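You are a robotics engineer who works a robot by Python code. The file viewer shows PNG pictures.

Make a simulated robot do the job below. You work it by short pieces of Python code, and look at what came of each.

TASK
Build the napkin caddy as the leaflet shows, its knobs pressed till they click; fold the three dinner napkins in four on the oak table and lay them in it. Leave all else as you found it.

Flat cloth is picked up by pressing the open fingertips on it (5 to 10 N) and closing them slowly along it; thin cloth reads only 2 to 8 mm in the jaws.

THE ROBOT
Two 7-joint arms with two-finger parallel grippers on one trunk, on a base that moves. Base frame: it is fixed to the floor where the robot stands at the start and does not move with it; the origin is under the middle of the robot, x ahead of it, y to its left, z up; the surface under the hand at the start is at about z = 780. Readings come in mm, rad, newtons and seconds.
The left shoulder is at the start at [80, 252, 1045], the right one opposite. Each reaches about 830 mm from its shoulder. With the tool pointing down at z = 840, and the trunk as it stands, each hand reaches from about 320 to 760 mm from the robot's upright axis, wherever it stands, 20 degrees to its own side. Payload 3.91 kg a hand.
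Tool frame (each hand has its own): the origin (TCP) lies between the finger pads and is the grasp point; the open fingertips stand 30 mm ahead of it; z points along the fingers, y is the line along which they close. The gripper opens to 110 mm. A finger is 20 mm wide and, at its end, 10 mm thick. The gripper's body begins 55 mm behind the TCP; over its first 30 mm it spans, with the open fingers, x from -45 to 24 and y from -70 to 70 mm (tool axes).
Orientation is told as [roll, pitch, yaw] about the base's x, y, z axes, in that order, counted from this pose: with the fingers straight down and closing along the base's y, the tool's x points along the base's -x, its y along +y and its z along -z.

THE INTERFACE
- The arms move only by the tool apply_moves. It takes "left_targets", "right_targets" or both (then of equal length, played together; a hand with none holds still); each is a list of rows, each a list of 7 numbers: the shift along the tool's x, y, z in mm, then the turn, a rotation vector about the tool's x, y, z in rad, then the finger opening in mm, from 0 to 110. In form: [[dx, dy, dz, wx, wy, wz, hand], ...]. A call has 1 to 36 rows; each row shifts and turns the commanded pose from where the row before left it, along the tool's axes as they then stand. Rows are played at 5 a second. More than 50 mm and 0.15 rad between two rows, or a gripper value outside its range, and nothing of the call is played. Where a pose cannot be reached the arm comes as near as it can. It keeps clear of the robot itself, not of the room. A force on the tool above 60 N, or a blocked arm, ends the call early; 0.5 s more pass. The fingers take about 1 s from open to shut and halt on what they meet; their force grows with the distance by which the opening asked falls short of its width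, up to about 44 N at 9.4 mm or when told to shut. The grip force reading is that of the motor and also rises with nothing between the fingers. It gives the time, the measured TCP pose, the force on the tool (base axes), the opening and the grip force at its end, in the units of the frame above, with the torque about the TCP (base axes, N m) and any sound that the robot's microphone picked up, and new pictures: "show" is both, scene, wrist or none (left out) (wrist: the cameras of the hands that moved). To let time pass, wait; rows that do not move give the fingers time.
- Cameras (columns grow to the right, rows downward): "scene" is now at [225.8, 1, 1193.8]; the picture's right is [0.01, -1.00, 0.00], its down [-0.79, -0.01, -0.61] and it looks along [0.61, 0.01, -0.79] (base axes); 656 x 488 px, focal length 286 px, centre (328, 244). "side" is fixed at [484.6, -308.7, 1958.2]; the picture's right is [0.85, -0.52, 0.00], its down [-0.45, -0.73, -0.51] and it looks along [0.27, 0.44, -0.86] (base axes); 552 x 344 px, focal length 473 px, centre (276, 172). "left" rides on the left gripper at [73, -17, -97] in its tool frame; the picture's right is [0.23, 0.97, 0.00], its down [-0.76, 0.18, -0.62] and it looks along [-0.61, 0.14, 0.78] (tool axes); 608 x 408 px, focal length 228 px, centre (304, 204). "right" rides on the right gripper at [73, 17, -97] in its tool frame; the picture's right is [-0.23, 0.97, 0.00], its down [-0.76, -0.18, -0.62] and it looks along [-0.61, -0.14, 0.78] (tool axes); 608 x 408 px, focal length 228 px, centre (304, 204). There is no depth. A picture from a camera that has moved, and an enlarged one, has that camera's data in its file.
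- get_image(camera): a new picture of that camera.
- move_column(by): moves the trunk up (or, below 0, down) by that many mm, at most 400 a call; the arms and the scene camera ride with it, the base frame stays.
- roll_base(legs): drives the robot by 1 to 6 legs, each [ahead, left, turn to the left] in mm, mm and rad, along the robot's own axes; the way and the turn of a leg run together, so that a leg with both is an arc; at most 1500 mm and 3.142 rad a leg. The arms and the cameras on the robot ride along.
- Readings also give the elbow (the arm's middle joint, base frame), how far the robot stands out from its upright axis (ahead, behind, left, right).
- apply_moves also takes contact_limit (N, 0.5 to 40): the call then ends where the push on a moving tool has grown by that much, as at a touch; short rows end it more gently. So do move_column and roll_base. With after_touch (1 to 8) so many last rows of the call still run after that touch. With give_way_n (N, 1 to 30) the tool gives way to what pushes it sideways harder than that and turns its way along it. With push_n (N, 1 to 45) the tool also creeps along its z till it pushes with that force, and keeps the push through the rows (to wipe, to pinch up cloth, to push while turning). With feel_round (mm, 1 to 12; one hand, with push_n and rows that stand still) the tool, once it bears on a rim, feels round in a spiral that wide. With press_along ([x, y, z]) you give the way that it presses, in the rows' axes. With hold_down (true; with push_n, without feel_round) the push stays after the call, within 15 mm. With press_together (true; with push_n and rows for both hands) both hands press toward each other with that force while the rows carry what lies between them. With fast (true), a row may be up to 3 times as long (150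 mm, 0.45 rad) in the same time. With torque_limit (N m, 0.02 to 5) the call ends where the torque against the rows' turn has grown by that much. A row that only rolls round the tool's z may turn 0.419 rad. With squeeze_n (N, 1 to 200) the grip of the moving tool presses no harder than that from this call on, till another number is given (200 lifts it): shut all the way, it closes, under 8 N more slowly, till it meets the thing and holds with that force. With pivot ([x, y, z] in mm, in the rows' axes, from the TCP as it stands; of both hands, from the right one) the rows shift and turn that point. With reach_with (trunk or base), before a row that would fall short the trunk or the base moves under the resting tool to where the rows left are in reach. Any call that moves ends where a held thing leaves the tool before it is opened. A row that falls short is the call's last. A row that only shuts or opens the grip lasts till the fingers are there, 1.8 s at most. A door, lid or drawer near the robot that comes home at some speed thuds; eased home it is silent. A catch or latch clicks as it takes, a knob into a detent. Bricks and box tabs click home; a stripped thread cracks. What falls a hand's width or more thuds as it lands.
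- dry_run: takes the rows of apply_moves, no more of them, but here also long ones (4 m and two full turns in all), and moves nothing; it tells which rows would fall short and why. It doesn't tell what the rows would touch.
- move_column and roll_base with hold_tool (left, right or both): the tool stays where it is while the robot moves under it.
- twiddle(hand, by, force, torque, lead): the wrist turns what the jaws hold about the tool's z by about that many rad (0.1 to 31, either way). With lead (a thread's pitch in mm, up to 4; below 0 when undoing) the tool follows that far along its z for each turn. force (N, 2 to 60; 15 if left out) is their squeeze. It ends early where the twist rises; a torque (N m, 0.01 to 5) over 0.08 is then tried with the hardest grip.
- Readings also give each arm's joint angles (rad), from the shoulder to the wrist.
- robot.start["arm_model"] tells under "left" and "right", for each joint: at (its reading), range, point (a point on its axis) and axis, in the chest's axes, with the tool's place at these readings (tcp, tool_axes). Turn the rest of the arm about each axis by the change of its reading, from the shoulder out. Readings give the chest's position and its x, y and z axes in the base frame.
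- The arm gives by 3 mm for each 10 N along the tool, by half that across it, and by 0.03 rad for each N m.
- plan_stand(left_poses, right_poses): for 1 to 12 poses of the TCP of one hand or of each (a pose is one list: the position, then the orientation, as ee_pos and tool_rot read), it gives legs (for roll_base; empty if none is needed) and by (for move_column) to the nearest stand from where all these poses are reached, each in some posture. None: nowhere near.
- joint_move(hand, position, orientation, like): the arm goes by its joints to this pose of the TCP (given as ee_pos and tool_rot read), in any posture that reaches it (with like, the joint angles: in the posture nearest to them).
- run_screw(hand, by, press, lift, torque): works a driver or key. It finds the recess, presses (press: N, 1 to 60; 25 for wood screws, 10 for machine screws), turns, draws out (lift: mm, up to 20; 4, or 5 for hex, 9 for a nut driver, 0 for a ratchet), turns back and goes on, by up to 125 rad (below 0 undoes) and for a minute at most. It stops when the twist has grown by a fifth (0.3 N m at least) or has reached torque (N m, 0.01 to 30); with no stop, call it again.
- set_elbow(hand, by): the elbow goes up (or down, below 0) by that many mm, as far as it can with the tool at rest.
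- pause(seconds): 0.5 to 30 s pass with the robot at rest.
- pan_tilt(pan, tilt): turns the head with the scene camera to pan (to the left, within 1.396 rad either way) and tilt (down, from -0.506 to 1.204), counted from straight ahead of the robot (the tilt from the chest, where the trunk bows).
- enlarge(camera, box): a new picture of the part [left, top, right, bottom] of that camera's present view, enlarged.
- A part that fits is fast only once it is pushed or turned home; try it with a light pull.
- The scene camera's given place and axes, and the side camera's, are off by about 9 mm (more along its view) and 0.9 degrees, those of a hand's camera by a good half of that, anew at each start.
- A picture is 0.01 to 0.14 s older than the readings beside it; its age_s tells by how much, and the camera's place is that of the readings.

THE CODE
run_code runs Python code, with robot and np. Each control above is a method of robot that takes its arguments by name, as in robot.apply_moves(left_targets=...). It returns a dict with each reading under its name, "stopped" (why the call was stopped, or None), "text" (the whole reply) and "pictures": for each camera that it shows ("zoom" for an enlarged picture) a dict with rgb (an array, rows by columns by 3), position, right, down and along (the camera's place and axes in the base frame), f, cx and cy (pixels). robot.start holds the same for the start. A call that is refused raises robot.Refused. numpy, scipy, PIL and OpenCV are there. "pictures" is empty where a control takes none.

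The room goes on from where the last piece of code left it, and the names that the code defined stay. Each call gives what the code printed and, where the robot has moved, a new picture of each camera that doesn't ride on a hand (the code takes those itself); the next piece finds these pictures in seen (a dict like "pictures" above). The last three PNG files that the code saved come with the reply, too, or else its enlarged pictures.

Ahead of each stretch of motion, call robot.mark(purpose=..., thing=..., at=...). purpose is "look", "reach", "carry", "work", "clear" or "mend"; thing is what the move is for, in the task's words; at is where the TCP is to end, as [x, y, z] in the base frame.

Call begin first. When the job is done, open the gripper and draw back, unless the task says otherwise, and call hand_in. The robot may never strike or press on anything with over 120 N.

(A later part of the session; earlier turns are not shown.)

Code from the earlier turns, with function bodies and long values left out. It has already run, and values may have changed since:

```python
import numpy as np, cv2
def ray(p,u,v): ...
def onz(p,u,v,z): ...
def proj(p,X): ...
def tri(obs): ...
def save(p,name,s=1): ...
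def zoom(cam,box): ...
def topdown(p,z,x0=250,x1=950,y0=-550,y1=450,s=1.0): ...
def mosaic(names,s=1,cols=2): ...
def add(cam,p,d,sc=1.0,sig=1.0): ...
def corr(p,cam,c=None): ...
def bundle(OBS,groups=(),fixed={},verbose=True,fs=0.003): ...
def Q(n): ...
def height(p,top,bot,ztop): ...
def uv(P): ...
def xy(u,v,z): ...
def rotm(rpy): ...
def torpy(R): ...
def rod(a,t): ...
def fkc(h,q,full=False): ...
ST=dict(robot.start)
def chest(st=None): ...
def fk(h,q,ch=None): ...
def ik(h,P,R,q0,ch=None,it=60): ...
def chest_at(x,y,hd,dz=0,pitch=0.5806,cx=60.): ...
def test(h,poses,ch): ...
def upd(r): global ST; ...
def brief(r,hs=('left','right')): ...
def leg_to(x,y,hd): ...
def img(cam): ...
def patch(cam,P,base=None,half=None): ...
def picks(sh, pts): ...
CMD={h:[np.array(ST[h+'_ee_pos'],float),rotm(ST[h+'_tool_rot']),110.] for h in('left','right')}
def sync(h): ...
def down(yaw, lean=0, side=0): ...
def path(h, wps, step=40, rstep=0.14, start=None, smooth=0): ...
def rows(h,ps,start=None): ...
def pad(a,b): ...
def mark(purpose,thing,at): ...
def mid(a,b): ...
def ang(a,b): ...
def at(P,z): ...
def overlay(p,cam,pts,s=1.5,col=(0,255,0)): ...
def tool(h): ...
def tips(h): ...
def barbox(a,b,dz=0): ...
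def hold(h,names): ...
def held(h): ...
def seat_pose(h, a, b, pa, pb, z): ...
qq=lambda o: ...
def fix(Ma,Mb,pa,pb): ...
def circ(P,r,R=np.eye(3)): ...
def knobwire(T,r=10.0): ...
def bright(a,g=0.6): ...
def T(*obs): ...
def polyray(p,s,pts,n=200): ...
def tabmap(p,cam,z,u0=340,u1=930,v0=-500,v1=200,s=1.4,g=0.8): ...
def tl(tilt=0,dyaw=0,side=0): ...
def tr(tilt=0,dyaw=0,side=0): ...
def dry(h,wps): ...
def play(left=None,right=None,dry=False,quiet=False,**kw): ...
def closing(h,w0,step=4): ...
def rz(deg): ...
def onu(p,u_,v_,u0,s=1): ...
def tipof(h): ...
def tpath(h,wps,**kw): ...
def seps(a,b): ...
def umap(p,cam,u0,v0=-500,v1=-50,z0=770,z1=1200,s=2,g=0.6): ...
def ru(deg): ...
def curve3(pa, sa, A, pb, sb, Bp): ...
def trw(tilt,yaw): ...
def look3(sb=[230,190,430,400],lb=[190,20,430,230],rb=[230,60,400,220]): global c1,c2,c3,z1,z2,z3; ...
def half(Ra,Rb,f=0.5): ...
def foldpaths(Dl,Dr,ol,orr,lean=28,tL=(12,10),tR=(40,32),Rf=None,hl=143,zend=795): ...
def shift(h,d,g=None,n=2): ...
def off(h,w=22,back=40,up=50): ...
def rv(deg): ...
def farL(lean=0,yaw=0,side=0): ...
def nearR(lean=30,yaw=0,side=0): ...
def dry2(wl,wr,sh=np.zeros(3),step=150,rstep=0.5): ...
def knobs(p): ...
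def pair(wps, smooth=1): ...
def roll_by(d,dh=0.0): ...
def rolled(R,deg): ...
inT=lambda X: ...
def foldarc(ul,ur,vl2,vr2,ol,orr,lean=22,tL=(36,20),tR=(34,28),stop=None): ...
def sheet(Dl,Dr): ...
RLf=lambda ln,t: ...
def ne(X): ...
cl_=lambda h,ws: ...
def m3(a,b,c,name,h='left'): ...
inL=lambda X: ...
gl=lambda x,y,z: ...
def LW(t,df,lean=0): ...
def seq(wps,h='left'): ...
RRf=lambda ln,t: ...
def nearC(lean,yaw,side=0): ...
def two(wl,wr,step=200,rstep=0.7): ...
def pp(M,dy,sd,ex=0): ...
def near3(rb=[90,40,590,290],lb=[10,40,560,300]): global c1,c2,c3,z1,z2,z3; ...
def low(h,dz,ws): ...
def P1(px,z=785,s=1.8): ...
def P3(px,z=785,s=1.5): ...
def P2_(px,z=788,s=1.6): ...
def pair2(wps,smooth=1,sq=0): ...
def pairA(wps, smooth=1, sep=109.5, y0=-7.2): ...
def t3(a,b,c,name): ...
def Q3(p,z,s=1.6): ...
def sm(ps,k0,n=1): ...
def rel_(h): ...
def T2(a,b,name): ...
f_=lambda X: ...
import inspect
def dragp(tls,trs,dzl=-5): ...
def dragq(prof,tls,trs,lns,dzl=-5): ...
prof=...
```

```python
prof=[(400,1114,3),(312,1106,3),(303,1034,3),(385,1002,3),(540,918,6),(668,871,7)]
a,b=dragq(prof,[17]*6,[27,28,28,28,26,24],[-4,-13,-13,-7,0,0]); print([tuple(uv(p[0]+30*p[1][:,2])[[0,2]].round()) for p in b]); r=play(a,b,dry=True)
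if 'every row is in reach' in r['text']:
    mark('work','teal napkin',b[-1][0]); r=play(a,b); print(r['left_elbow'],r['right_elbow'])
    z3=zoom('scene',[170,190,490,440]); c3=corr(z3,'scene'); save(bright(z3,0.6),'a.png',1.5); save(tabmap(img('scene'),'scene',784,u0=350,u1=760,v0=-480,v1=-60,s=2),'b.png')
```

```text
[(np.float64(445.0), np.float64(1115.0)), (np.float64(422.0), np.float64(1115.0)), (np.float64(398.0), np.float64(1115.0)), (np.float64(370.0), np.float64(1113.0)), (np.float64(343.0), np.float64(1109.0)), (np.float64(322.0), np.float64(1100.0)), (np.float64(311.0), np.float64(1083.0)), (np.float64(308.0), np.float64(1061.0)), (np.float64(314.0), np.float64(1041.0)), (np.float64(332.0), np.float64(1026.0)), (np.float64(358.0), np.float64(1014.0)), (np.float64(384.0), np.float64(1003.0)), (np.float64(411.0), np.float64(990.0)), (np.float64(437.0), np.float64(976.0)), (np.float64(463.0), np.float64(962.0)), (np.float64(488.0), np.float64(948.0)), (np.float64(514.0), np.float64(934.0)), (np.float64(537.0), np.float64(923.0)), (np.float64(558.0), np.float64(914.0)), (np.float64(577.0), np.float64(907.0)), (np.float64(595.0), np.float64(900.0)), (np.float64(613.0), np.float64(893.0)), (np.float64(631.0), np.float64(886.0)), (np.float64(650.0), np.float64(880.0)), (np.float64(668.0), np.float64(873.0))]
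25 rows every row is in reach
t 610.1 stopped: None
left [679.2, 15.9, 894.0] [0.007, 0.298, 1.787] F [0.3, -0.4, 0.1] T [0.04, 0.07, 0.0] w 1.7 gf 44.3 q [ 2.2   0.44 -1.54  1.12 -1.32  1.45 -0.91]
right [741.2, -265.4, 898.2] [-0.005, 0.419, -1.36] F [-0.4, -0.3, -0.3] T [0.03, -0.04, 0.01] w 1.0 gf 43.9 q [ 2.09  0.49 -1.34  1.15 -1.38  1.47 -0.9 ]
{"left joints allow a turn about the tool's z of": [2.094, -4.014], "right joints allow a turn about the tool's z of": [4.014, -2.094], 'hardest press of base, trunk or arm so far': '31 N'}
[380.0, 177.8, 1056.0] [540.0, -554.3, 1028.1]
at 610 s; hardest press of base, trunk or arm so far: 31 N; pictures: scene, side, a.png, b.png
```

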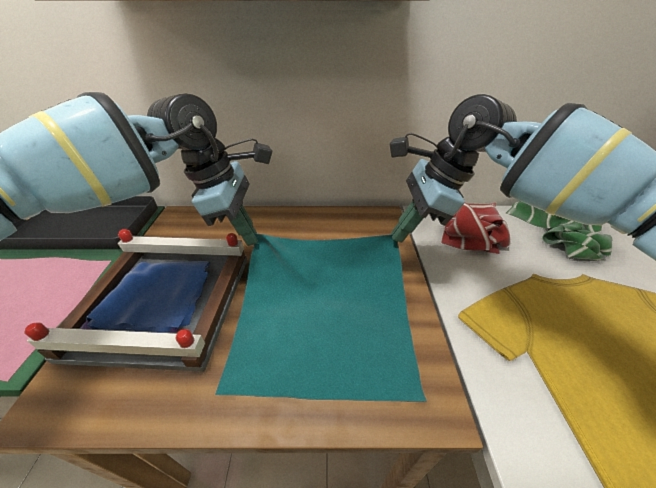

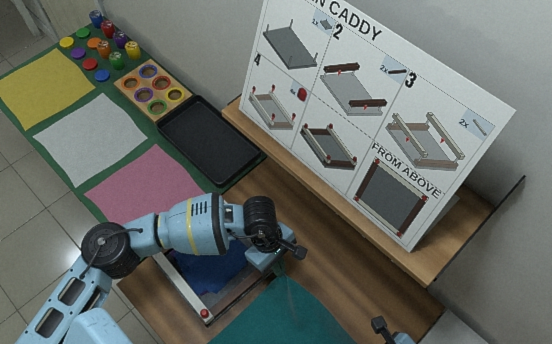

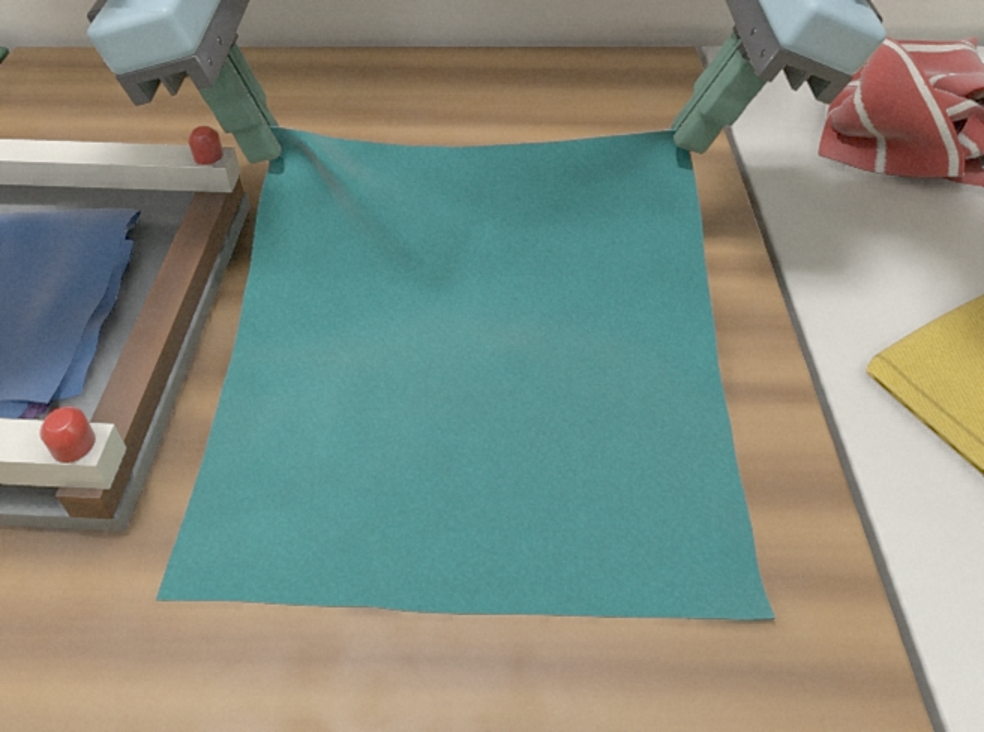

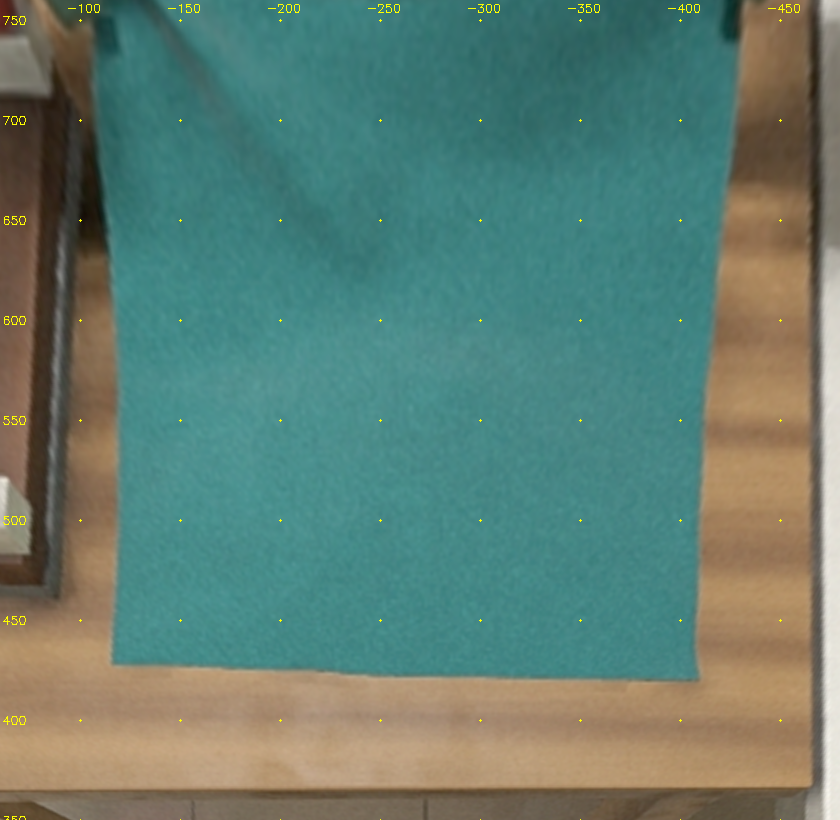

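```python
z3=zoom('scene',[205,370,440,420]); c3=corr(z3,'scene'); save(bright(z3,0.6),'a.png',1.5)
z2=zoom('left',[100,0,608,300]); c2=corr(z2,'left'); save(bright(z2,0.6),'b.png',1.5)
z1=zoom('right',[0,0,508,300]); c1=corr(z1,'right'); save(bright(z1,0.7),'c.png',1.5)
```

```text
at 610 s; hardest press of base, trunk or arm so far: 31 N; pictures: a.png, b.png, c.png
```

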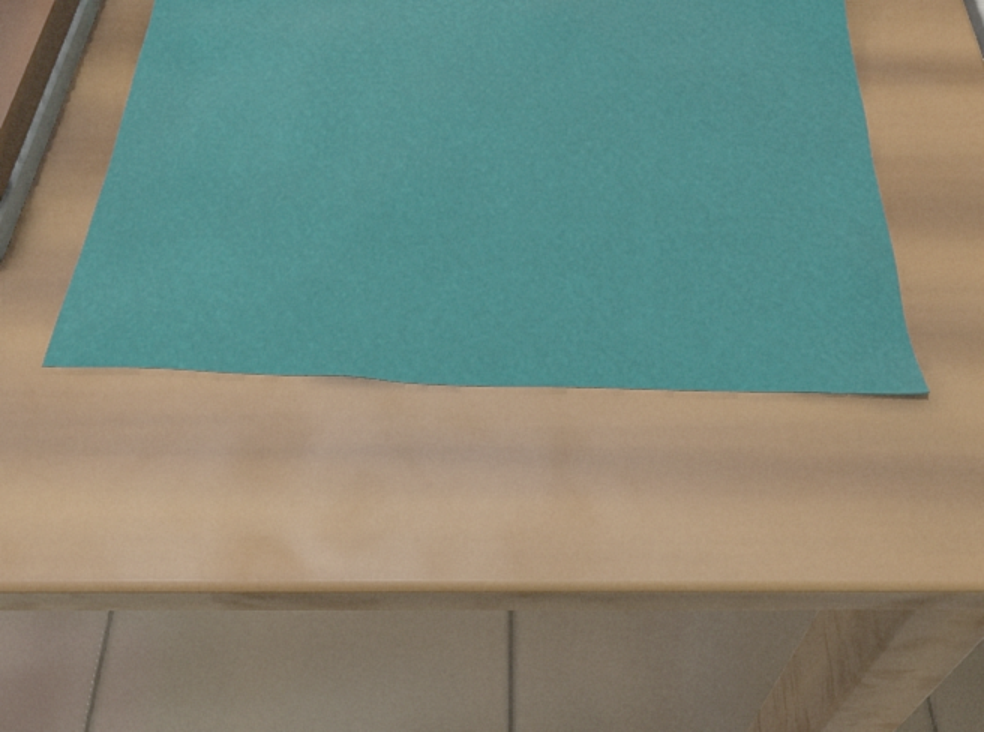

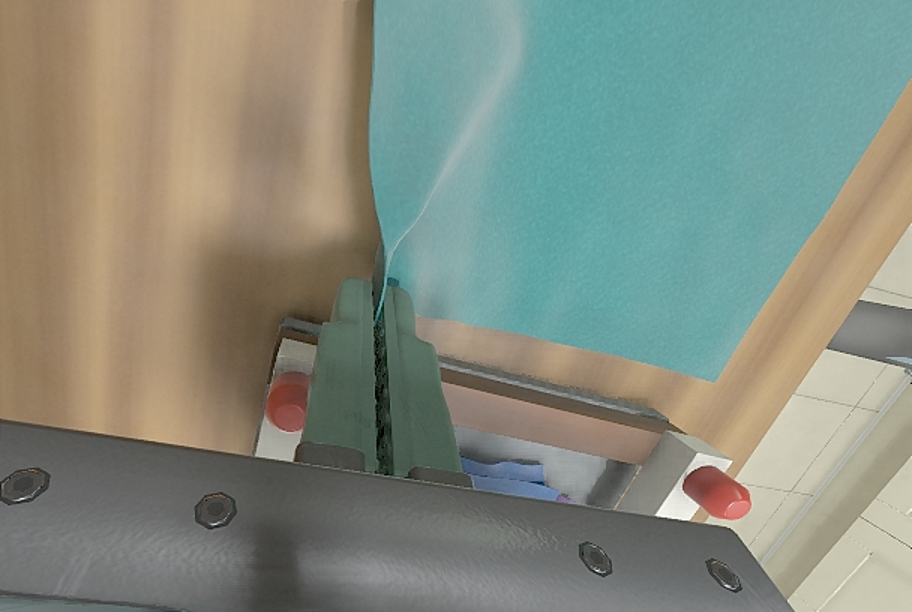

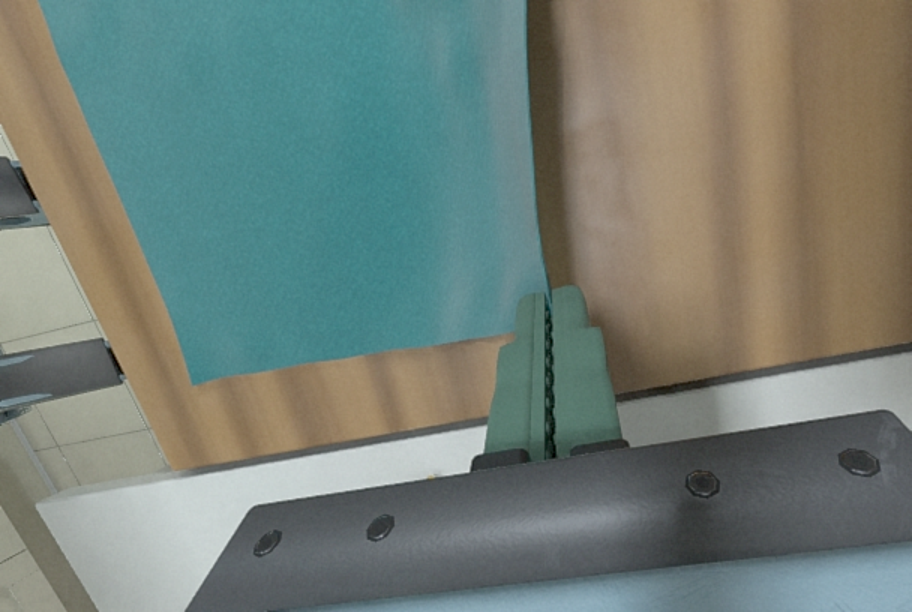

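```python
Dl=onz(c3,44.5/1.5,366.5/1.5,784); Dr=onz(c3,928.5/1.5,395.5/1.5,786)
print(uv(Dl).round(1),uv(Dr).round(1),np.linalg.norm(Dl-Dr).round(1),'hand cams',uv(onz(c2,716/1.5,382/1.5,784)).round(1),uv(onz(c1,193/1.5,385/1.5,786)).round(1))
S,ysh=sheet(Dl,Dr); print(ysh,ne(tipof('left')),ne(tipof('right')))
eL=ne(tipof('left'))[1]; eR=ne(tipof('right'))[1]
pl=[(146,117),(84,86),(50,49),(25,19)]; pr=[(146,124),(80,91),(43,52),(17,20)]
lns=[2,10,17,20]; tL=[17,16,16,15]; tR=[23,22,22,21]; ns=[4,3,3,3]
a=tpath('left',[(S(n,eL,h),RLf(l,t),0,-k) for (n,h),l,t,k in zip(pl,lns,tL,ns)],smooth=1)
b=tpath('right',[(S(n,eR,h),RRf(l,t),0,-k) for (n,h),l,t,k in zip(pr,lns,tR,ns)],smooth=1)
print(seps(a,b)); play(a,b,dry=True)
# clearance of the left gripper body from the near-right knob and white bar
def body_pts(P,R):
    g=np.array([[x,y,z] for x in(-45,-20,24) for y in np.linspace(-70,70,15) for z in(-55,-70,-85)]+[[x,y,z] for x in(-10,10) for y in(-14,14) for z in np.linspace(-55,30,8)],float); return P+g@R.T
for K in(xy(473,-78,864),xy(687,-87,864),xy(475,-95,840)):
    print(uv(K),[int(min(np.linalg.norm(body_pts(p[0],p[1])-K,axis=1))) for p in a])
```

```text
[ 427.4 -116.2  784. ] [ 418.7 -408.7  786. ] 292.7 hand cams [ 431.  -118.7  784. ] [ 422.6 -416.2  786. ]
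-1.7106718687560025 [241.1  14.6] [249.  278.5]
[264. 264. 264. 264. 264. 264. 264. 264. 264. 264. 264. 264. 264.]
13 rows every row is in reach
[473. -78. 864.] [127, 115, 108, 102, 83, 65, 50, 40, 36, 35, 31, 27, 22]
[687. -87. 864.] [50, 68, 89, 110, 122, 133, 144, 153, 162, 171, 179, 186, 195]
[475. -95. 840.] [144, 135, 122, 104, 83, 62, 44, 32, 26, 27, 21, 22, 27]
at 610 s; hardest press of base, trunk or arm so far: 31 N; pictures: scene, side
```

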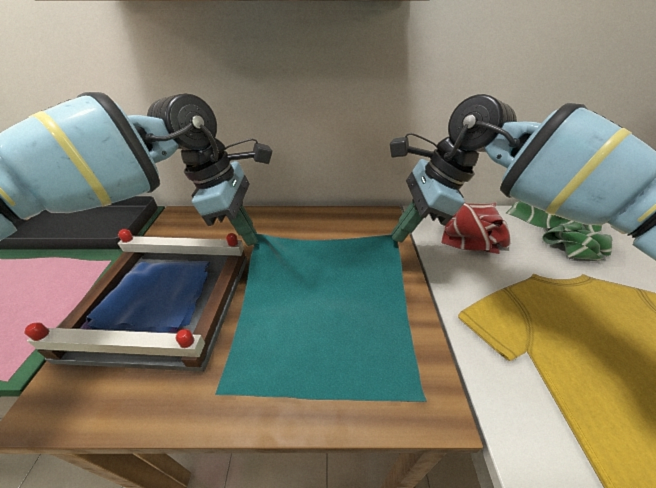

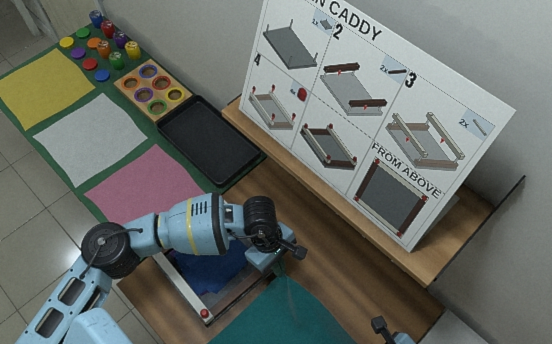

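```python
mark('work','teal napkin',b[-1][0]); r=play(a,b); print(r['left_elbow'],r['right_elbow'])
z3=zoom('scene',[190,280,460,430]); c3=corr(z3,'scene'); save(bright(z3,0.6),'a.png',1.5)
z2=zoom('left',[100,0,508,270]); c2=corr(z2,'left'); save(bright(z2,0.6),'b.png',1.5)
z1=zoom('right',[100,0,508,270]); c1=corr(z1,'right'); save(bright(z1,0.7),'c.png',1.5)
```

```text
t 613.4 stopped: None
left [456.8, -27.8, 829.1] [-0.358, 0.243, 1.684] F [0.5, -0.1, 0.0] T [-0.01, 0.09, 0.01] w 1.7 gf 43.9 q [ 2.12  0.93 -1.7   2.4  -2.02  1.19 -0.08]
right [503.6, -307.9, 827.3] [0.374, 0.346, -1.246] F [-0.2, -0.2, -0.3] T [0.0, 0.0, 0.0] w 1.0 gf 43.8 q [ 1.88  0.95 -1.48  2.45 -2.1   1.22 -0.06]
{"left joints allow a turn about the tool's z of": [3.316, -3.665], "right joints allow a turn about the tool's z of": [3.665, -3.491], 'hardest press of base, trunk or arm so far': '31 N'}
[261.9, 288.1, 1031.9] [473.0, -694.9, 988.1]
at 614 s; hardest press of base, trunk or arm so far: 31 N; pictures: scene, side, a.png, b.png, c.png
```

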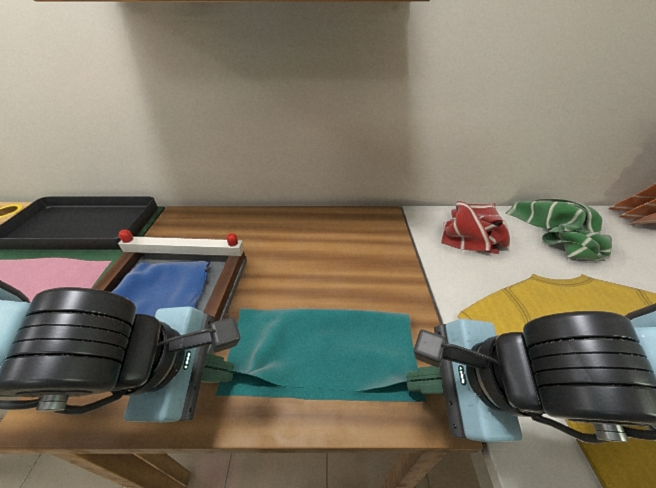

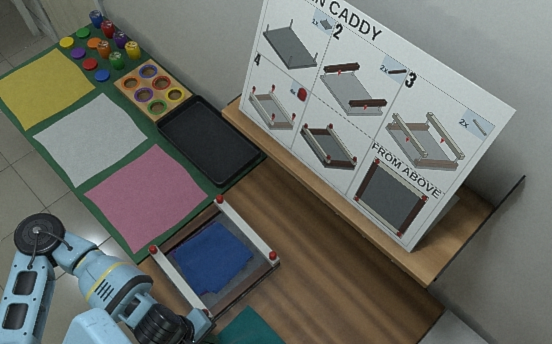

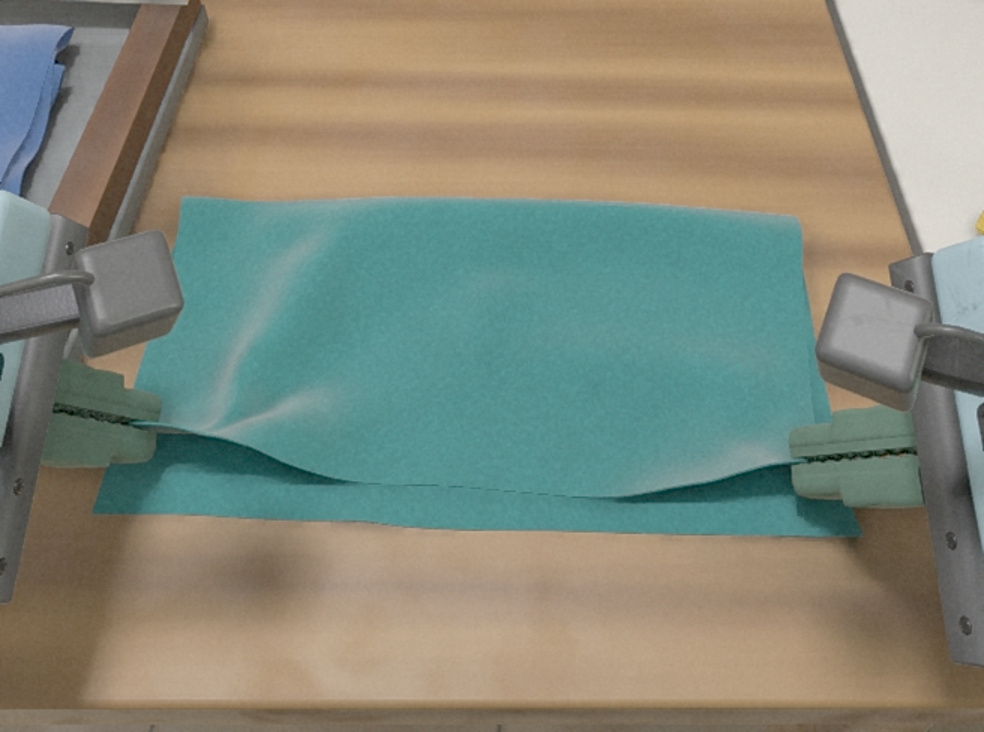

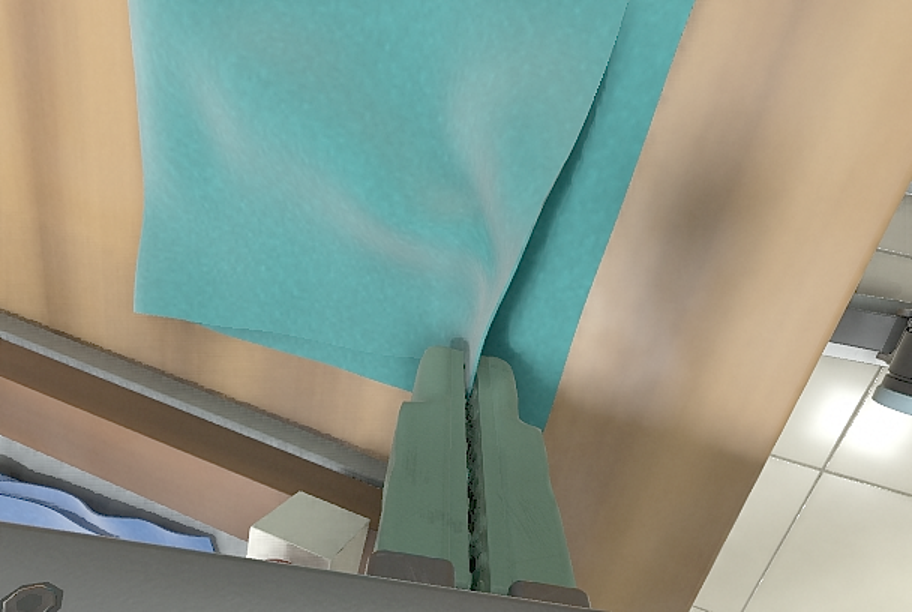

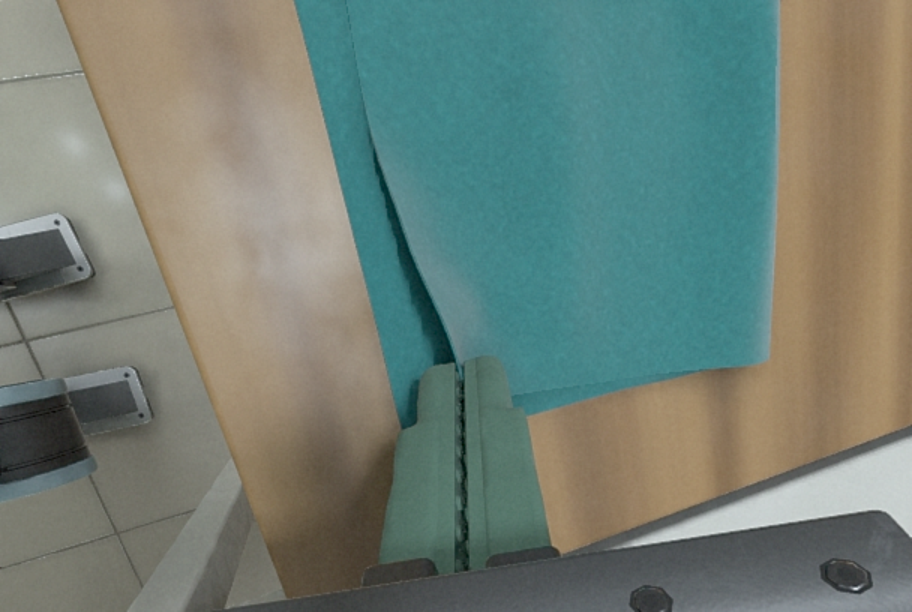

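```python
def Q3(x,y,z=785): return ne(onz(c3,(x+.5)/1.5,(y+.5)/1.5,z))
print('lower edge',Q3(93,513,784),Q3(300,519,784),Q3(450,527,784),Q3(600,532,784),Q3(861,535,785))
print('top edge',Q3(350,482),Q3(450,486),Q3(600,497))
print('crease',Q3(182,197,788),Q3(280,203,788),Q3(450,199,790),Q3(650,205,790),Q3(798,216,790))
print('left side top',ne(onz(c2,410/1.5,357/1.5,790)),'low',ne(onz(c2,410/1.5,391/1.5,784)),'right side top',ne(onz(c1,515/1.5,395/1.5,790)),'low',ne(onz(c1,528/1.5,413/1.5,784)))
```

```text
lower edge [-0.4 -0.2] [ 0.  79.8] [ -0.9 137.4] [ -0.8 194.5] [  1.1 293. ]
top edge [14.  97.1] [ 13.8 136.4] [ 11.6 194.9]
crease [144.2  -3.8] [142.3  44.7] [145.9 127.1] [145.6 223.7] [141.7 293.9]
left side top [44.3 14.3] low [43.8  2.2] right side top [ 42.2 291.9] low [ 47.9 300.4]
at 614 s; hardest press of base, trunk or arm so far: 31 N; pictures: none, as the robot has not moved
```

```python
import linecache
ks=[k for k in linecache.cache if str(k).startswith('code')]
ks.sort(key=lambda k:int(k[4:]))
src={k:''.join(linecache.getlines(k)) for k in ks}
hit=[k for k in ks if 'farL(-6' in src[k]]
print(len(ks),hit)
i0=int(hit[-2][4:]) if len(hit)>1 else int(hit[-1][4:])
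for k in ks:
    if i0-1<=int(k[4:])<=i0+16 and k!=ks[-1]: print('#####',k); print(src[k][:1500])
```

```text
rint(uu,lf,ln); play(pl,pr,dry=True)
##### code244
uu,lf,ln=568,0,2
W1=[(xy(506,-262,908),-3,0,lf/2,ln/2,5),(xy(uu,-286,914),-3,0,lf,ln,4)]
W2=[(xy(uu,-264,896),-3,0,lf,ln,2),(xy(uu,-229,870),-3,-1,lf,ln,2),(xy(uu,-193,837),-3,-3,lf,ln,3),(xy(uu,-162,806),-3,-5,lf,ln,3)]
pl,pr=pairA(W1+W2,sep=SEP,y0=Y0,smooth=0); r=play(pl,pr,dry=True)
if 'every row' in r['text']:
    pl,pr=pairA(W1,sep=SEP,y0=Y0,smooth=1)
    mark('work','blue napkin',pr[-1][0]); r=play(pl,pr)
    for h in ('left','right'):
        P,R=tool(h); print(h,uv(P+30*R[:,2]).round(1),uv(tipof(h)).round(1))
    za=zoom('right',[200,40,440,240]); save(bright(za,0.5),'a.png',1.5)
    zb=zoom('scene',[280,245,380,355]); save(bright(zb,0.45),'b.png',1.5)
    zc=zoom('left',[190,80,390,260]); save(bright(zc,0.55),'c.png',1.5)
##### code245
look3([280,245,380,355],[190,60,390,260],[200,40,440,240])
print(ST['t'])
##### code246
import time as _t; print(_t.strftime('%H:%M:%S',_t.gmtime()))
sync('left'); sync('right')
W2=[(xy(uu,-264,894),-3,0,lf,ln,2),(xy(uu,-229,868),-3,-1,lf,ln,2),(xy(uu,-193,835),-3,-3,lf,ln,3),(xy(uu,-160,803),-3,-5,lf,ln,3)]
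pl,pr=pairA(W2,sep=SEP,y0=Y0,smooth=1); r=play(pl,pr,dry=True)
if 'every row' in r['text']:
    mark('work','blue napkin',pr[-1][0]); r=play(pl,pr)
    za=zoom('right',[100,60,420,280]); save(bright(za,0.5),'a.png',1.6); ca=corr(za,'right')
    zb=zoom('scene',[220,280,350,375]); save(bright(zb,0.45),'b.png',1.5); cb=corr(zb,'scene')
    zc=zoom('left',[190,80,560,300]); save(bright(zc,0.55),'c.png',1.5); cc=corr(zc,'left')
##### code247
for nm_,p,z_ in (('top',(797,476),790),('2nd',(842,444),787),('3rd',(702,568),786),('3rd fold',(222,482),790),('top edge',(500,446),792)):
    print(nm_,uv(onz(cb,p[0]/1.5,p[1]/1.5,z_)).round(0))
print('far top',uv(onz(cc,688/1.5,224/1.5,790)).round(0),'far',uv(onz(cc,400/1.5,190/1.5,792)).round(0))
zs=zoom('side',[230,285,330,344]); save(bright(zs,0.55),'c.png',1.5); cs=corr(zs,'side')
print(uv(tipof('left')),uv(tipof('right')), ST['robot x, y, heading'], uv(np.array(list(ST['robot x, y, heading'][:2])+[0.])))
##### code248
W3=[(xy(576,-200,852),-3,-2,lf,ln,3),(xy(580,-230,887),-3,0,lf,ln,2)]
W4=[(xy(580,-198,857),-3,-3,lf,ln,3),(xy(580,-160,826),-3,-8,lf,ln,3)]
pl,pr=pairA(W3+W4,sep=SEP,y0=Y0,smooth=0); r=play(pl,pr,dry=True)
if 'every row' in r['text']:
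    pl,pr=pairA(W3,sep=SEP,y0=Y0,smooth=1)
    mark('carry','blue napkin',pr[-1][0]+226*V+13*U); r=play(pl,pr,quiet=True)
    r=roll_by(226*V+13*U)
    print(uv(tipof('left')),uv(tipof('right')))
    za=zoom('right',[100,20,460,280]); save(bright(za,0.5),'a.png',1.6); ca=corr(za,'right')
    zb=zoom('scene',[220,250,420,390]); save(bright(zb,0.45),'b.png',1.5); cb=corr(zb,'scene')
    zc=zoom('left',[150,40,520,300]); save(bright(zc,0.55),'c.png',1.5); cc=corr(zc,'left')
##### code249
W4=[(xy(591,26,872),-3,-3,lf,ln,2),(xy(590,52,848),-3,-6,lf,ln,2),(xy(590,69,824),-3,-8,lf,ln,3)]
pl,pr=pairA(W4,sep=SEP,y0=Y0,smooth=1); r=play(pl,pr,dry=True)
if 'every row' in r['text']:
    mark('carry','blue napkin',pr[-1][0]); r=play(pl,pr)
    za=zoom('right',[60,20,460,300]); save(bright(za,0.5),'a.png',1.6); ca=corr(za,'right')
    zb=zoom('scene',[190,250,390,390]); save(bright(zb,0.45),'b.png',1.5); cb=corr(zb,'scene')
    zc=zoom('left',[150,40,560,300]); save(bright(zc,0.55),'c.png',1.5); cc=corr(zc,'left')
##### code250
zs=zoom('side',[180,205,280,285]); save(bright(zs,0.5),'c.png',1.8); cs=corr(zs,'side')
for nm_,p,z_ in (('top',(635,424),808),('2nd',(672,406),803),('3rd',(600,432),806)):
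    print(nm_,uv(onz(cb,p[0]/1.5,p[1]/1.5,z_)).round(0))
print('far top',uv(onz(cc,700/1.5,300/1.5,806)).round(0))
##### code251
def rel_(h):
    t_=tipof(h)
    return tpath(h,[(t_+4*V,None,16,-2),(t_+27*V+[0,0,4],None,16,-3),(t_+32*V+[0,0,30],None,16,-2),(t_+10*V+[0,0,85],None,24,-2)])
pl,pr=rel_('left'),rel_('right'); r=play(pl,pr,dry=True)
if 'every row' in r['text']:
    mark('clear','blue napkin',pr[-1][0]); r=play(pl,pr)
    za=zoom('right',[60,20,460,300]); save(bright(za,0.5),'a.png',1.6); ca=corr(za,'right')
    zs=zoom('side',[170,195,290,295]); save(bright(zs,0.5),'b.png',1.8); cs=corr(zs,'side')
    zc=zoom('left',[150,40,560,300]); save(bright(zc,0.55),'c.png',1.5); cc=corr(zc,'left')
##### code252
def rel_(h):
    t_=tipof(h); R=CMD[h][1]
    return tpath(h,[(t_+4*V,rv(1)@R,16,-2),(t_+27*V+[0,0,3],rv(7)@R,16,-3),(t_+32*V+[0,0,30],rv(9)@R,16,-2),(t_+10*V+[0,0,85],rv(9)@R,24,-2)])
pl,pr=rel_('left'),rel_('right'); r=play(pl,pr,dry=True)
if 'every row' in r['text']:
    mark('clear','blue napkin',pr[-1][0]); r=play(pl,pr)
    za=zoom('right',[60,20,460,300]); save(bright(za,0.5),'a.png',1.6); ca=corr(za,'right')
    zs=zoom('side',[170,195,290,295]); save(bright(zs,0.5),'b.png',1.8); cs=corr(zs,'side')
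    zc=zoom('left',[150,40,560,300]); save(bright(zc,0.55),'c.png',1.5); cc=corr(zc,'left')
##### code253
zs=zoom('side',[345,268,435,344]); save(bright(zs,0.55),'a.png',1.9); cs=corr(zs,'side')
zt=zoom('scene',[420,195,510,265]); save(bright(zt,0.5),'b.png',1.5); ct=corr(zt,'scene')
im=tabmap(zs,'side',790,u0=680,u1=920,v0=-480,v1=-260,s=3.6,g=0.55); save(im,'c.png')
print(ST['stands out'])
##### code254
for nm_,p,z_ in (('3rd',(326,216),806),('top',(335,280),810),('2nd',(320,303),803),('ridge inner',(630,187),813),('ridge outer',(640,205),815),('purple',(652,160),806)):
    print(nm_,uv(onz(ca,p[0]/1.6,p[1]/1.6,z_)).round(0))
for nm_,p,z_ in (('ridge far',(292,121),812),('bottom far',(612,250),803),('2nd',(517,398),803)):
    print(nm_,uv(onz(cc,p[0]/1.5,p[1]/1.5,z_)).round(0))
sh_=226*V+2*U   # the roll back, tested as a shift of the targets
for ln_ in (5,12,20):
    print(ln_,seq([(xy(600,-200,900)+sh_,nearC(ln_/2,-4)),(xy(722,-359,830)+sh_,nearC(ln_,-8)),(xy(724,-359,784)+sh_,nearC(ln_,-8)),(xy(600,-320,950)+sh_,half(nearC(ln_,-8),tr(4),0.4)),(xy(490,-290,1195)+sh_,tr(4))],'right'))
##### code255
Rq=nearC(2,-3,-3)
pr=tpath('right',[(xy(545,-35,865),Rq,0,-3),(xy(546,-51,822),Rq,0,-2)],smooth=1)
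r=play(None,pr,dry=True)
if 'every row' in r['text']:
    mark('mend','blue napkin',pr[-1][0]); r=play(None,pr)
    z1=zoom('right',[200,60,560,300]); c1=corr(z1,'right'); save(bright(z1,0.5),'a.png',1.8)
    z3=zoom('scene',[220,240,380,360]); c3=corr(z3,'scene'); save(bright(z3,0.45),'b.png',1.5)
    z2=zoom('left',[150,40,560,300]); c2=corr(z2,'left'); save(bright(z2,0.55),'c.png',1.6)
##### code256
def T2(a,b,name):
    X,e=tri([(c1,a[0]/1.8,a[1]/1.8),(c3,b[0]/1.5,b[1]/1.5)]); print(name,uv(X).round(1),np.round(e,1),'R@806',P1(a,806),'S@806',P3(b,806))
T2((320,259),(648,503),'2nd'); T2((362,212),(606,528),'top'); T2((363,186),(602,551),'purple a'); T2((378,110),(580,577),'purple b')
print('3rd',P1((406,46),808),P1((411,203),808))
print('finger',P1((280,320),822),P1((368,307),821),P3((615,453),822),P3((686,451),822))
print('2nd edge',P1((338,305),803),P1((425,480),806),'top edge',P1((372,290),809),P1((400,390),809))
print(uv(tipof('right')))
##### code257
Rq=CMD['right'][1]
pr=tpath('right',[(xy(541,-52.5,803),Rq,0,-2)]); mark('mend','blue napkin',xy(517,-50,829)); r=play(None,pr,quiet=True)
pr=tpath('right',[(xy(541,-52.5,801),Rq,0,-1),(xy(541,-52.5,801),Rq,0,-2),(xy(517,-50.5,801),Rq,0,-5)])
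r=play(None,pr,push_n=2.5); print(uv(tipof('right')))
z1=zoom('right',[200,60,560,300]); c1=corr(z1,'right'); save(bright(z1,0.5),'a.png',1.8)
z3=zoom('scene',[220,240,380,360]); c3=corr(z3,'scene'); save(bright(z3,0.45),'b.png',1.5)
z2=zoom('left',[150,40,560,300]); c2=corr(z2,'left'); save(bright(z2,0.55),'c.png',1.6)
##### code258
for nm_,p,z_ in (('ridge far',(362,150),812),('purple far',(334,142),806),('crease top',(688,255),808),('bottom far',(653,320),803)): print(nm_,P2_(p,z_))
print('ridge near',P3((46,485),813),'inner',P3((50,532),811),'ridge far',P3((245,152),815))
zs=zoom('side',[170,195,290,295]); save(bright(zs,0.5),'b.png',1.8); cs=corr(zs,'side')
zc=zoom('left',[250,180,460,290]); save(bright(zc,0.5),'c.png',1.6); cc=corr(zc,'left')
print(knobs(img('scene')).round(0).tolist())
at 614 s; hardest press of base, trunk or arm so far: 31 N; pictures: none, as the robot has not moved
```

```python
print(uv(S(12,146.3,0)),uv(S(134,146.3,0)))
RL_,RQ=CMD['left'][1],CMD['right'][1]
tl_=S(21,eL-2,16); tq=S(13,eR+1.5,17)
RF0,RN0=farL(-6,-2),nearC(2,-2)
up_=np.array([0,0,1.])
wl=[(tl_,None,0,-1),(tl_+up_*1,None,20,-2),(tl_-18*RL_[:,2]+up_*24,None,20,-2),(xy(520,-184,868),half(RL_,RF0,0.55),38,-7),(xy(557,-269,812),RF0,52,-7)]
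wr=[(tq,None,0,-1),(tq+up_*1,None,20,-2),(tq-30*RQ[:,2]+up_*8,None,20,-2),(xy(425,-354,855),half(RQ,RN0,0.55),38,-7),(xy(434,-267,812),RN0,52,-7)]
pl=tpath('left',wl,rstep=0.147); pr=tpath('right',wr,rstep=0.147)
pl,pr=sm(pl,4,2),sm(pr,4,2); print(len(pl),len(pr))
def body_pts(P,R,g=20):
    g_=np.array([[x,y,z] for x in(-45,-20,24) for y in np.linspace(-70,70,15) for z in(-55,-70,-85)]+[[x,y,z] for x in(-10,10) for y in(-g/2-12,g/2+12) for z in np.linspace(-55,30,8)],float); return P+g_@R.T
for K in(xy(473,-78,864),xy(475,-95,840)):
    print(uv(K),[int(min(np.linalg.norm(body_pts(*p)-K,axis=1))) for p in pl])
r=play(pl,pr,dry=True)
if 'every row' in r['text']:
    mark('reach','teal napkin',pr[-1][0]); r=play(pl,pr); print(r['left_elbow'],r['right_elbow'])
    near3([20,20,608,300],[0,20,608,300])
```

```text
[ 435.041 -262.79   783.   ] [ 556.986 -266.432  783.   ]
19 19
[473. -78. 864.] [22, 23, 23, 35, 36, 38, 46, 55, 65, 76, 86, 96, 98, 99, 101, 106, 113, 123, 135]
[475. -95. 840.] [31, 23, 23, 23, 25, 28, 37, 46, 57, 67, 77, 86, 93, 101, 109, 110, 114, 120, 129]
19 rows every row is in reach
t 617.9 stopped: None
left [604.2, -144.6, 842.1] [0.0, -0.108, -2.953] F [-0.4, -0.3, -0.2] T [0.03, -0.05, 0.02] w 51.7 gf 0.1 q [ 2.15  0.15 -1.6   1.32 -1.47  1.58  1.13]
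right [481.2, -171.0, 840.6] [-0.003, -0.031, 0.176] F [-0.2, 0.2, 0.2] T [-0.03, -0.04, 0.0] w 52.0 gf 0.1 q [ 2.14  0.24 -1.6   1.92 -1.62  1.55 -1.42]
{"left joints allow a turn about the tool's z of": [4.014, -1.92], "right joints allow a turn about the tool's z of": [4.538, -1.571], 'hardest press of base, trunk or arm so far': '31 N'}
[420.0, 90.1, 1041.1] [544.0, -472.1, 1038.8]
at 618 s; hardest press of base, trunk or arm so far: 31 N; pictures: scene, side, a.png, b.png, c.png
```

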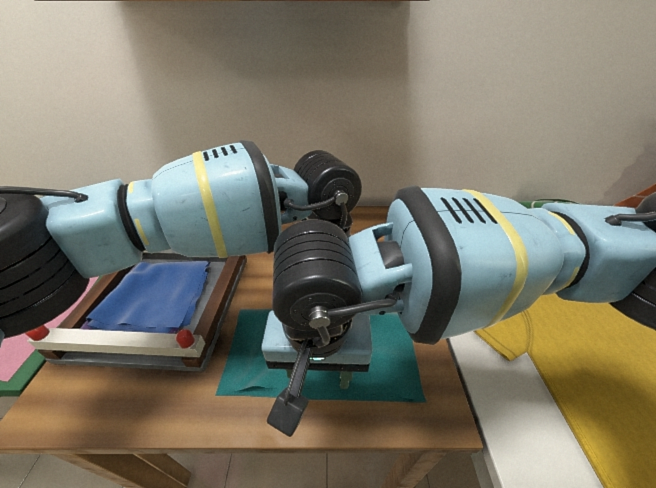

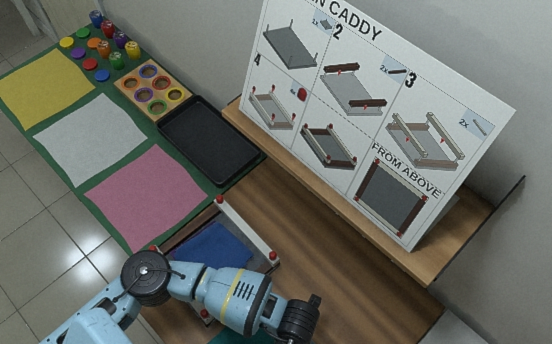

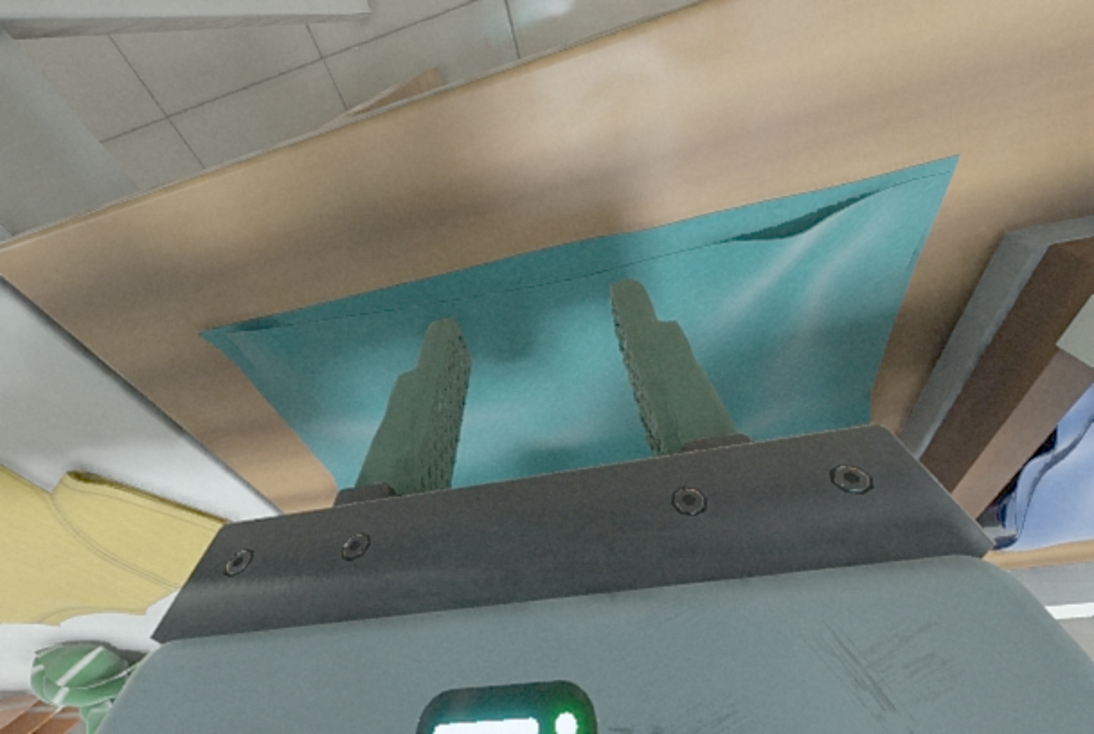

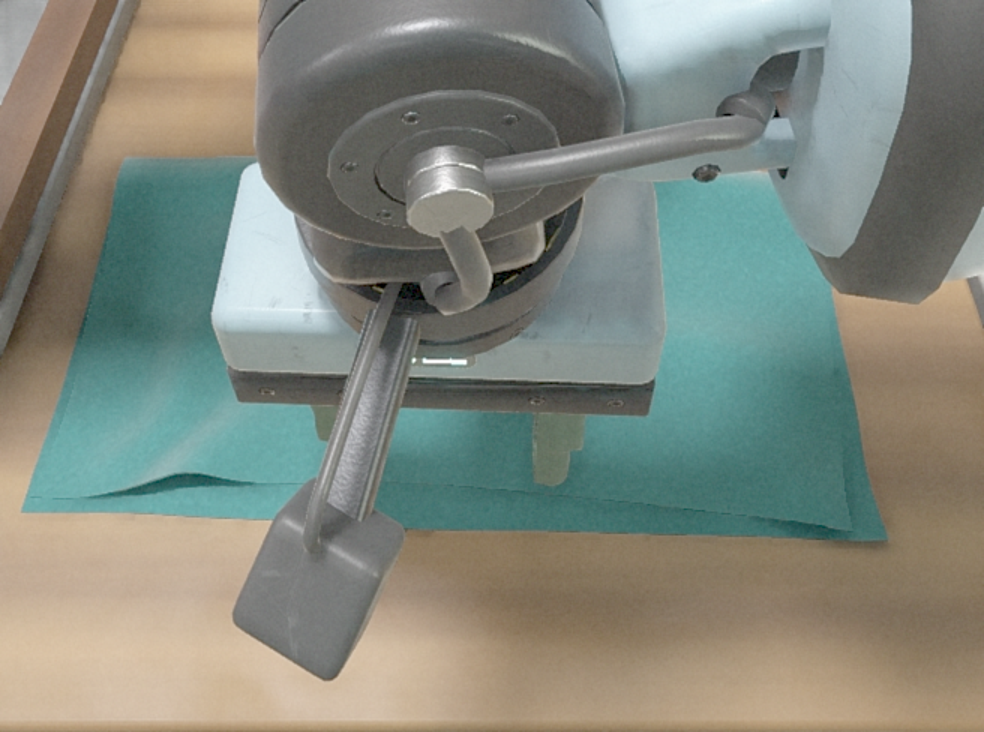

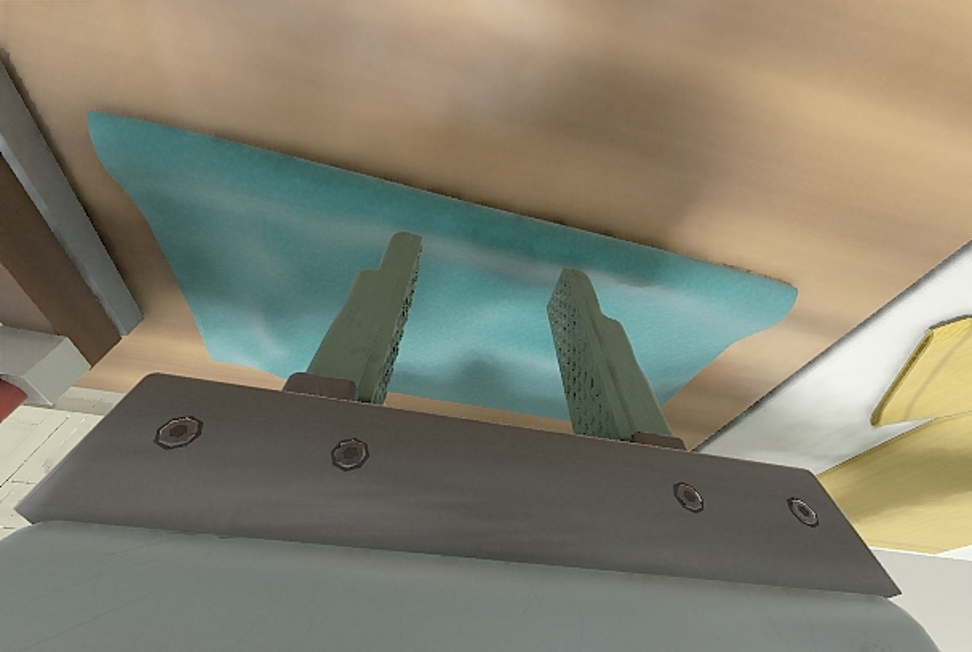

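```python
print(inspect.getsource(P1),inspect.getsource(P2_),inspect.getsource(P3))
for nm_,p,z_ in (('Nl',(958,155),784),('Nl top',(951,171),786),('Nr',(198,334),786),('Nr top',(220,333),788),('low',(610,236),784),('low',(440,276),784),('top',(610,270),787),('top',(440,304),787),('finger r inner',(455,319),812),('finger l inner',(612,283),812)): print(nm_,P1(p,z_))
for nm_,p,z_ in (('Cl',(89,113),790),('Cr',(797,290),790),('Cm',(480,203),790),('finger l inner',(421,236),811),('finger r inner',(563,270),811)): print(nm_,P2_(p,z_))
print('Cl',P3((122,158),792),'Nl',P3((22,512),784),'Nl top',P3((30,497),786),'Nr',P3((889,541),786),'Nr top',P3((851,529),788),'low',P3((540,529),784),'top',P3((520,489),787),'finger',P3((535,483),812))
```

```text
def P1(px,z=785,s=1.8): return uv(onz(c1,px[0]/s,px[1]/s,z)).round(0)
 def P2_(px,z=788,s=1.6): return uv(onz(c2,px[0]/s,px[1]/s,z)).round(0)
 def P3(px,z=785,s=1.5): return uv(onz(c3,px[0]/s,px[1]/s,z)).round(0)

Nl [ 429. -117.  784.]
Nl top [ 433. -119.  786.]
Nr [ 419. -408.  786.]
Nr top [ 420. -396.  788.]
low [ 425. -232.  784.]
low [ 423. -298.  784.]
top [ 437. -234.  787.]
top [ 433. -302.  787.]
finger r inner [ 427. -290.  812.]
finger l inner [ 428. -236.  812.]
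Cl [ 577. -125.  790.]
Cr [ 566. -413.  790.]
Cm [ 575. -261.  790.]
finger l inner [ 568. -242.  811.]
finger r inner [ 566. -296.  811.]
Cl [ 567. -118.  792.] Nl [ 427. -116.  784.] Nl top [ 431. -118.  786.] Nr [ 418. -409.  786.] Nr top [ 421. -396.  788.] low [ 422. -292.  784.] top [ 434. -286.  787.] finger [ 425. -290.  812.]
at 618 s; hardest press of base, trunk or arm so far: 31 N; pictures: none, as the robot has not moved
```

```python
pl=tpath('left',[(xy(558,-269,790),RF0,52,-3)]); pr=tpath('right',[(xy(432.5,-264.5,789),RN0,52,-3)])
mark('reach','teal napkin',pr[-1][0]+[0,0,-5])
r=play(pl,pr,quiet=True); T0={h:np.array(r[h+'_ft_torque']) for h in CMD}; F0={h:np.array(r[h+'_contact_force']) for h in CMD}
print(T0,F0)
ws=[52,52,52,52]
r=play(low('left',-3,ws),low('right',-3,ws),push_n=9)
for h in CMD:
    T=np.array(r[h+'_ft_torque'])-T0[h]; F=np.array(r[h+'_contact_force'])-F0[h]
    print(h,'F uvz',uv(F).round(1),'T uvz',uv(T).round(3),'tip',uv(tool(h)[0]+30*tool(h)[1][:,2]).round(1))
za=zoom('right',[230,100,400,215]); save(bright(za,0.5),'a.png',1.5)
zb=zoom('scene',[275,360,365,415]); save(bright(zb,0.45),'b.png',1.2)
zc=zoom('left',[225,120,395,240]); save(bright(zc,0.55),'c.png',1.5)
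```

```text
{'left': array([ 0.03, -0.05,  0.02]), 'right': array([-0.07, -0.03,  0.01])} {'left': array([-0.4, -0.2,  0.2]), 'right': array([-0.2,  0.3, -0.2])}
t 620.1 stopped: None
left [604.6, -144.1, 814.6] [0.009, -0.1, -2.957] F [-0.6, 0.4, 10.1] T [-0.18, -0.1, 0.03] w 51.7 gf 0.0 q [ 2.11  0.16 -1.62  1.32 -1.5   1.54  1.12]
right [478.9, -169.0, 812.8] [0.0, -0.035, 0.171] F [0.4, -1.5, 10.1] T [-0.05, -0.01, 0.02] w 52.4 gf 0.3 q [ 2.1   0.24 -1.64  1.91 -1.68  1.52 -1.41]
{'left_mean force': [-0.49, 2.08, 11.96], 'right_mean force': [0.53, -2.03, 11.88], "left joints allow a turn about the tool's z of": [4.014, -1.92], "right joints allow a turn about the tool's z of": [4.538, -1.571], 'hardest press of base, trunk or arm so far': '31 N'}
left F uvz [-0.1  0.6  9.9] T uvz [-0.216 -0.005  0.01 ] tip [ 557.7 -268.3  784.8]
right F uvz [ 0.2 -1.9 10.3] T uvz [0.024 0.015 0.01 ] tip [ 433.7 -266.1  782.8]
at 620 s; hardest press of base, trunk or arm so far: 31 N; pictures: scene, side, a.png, b.png, c.png
```

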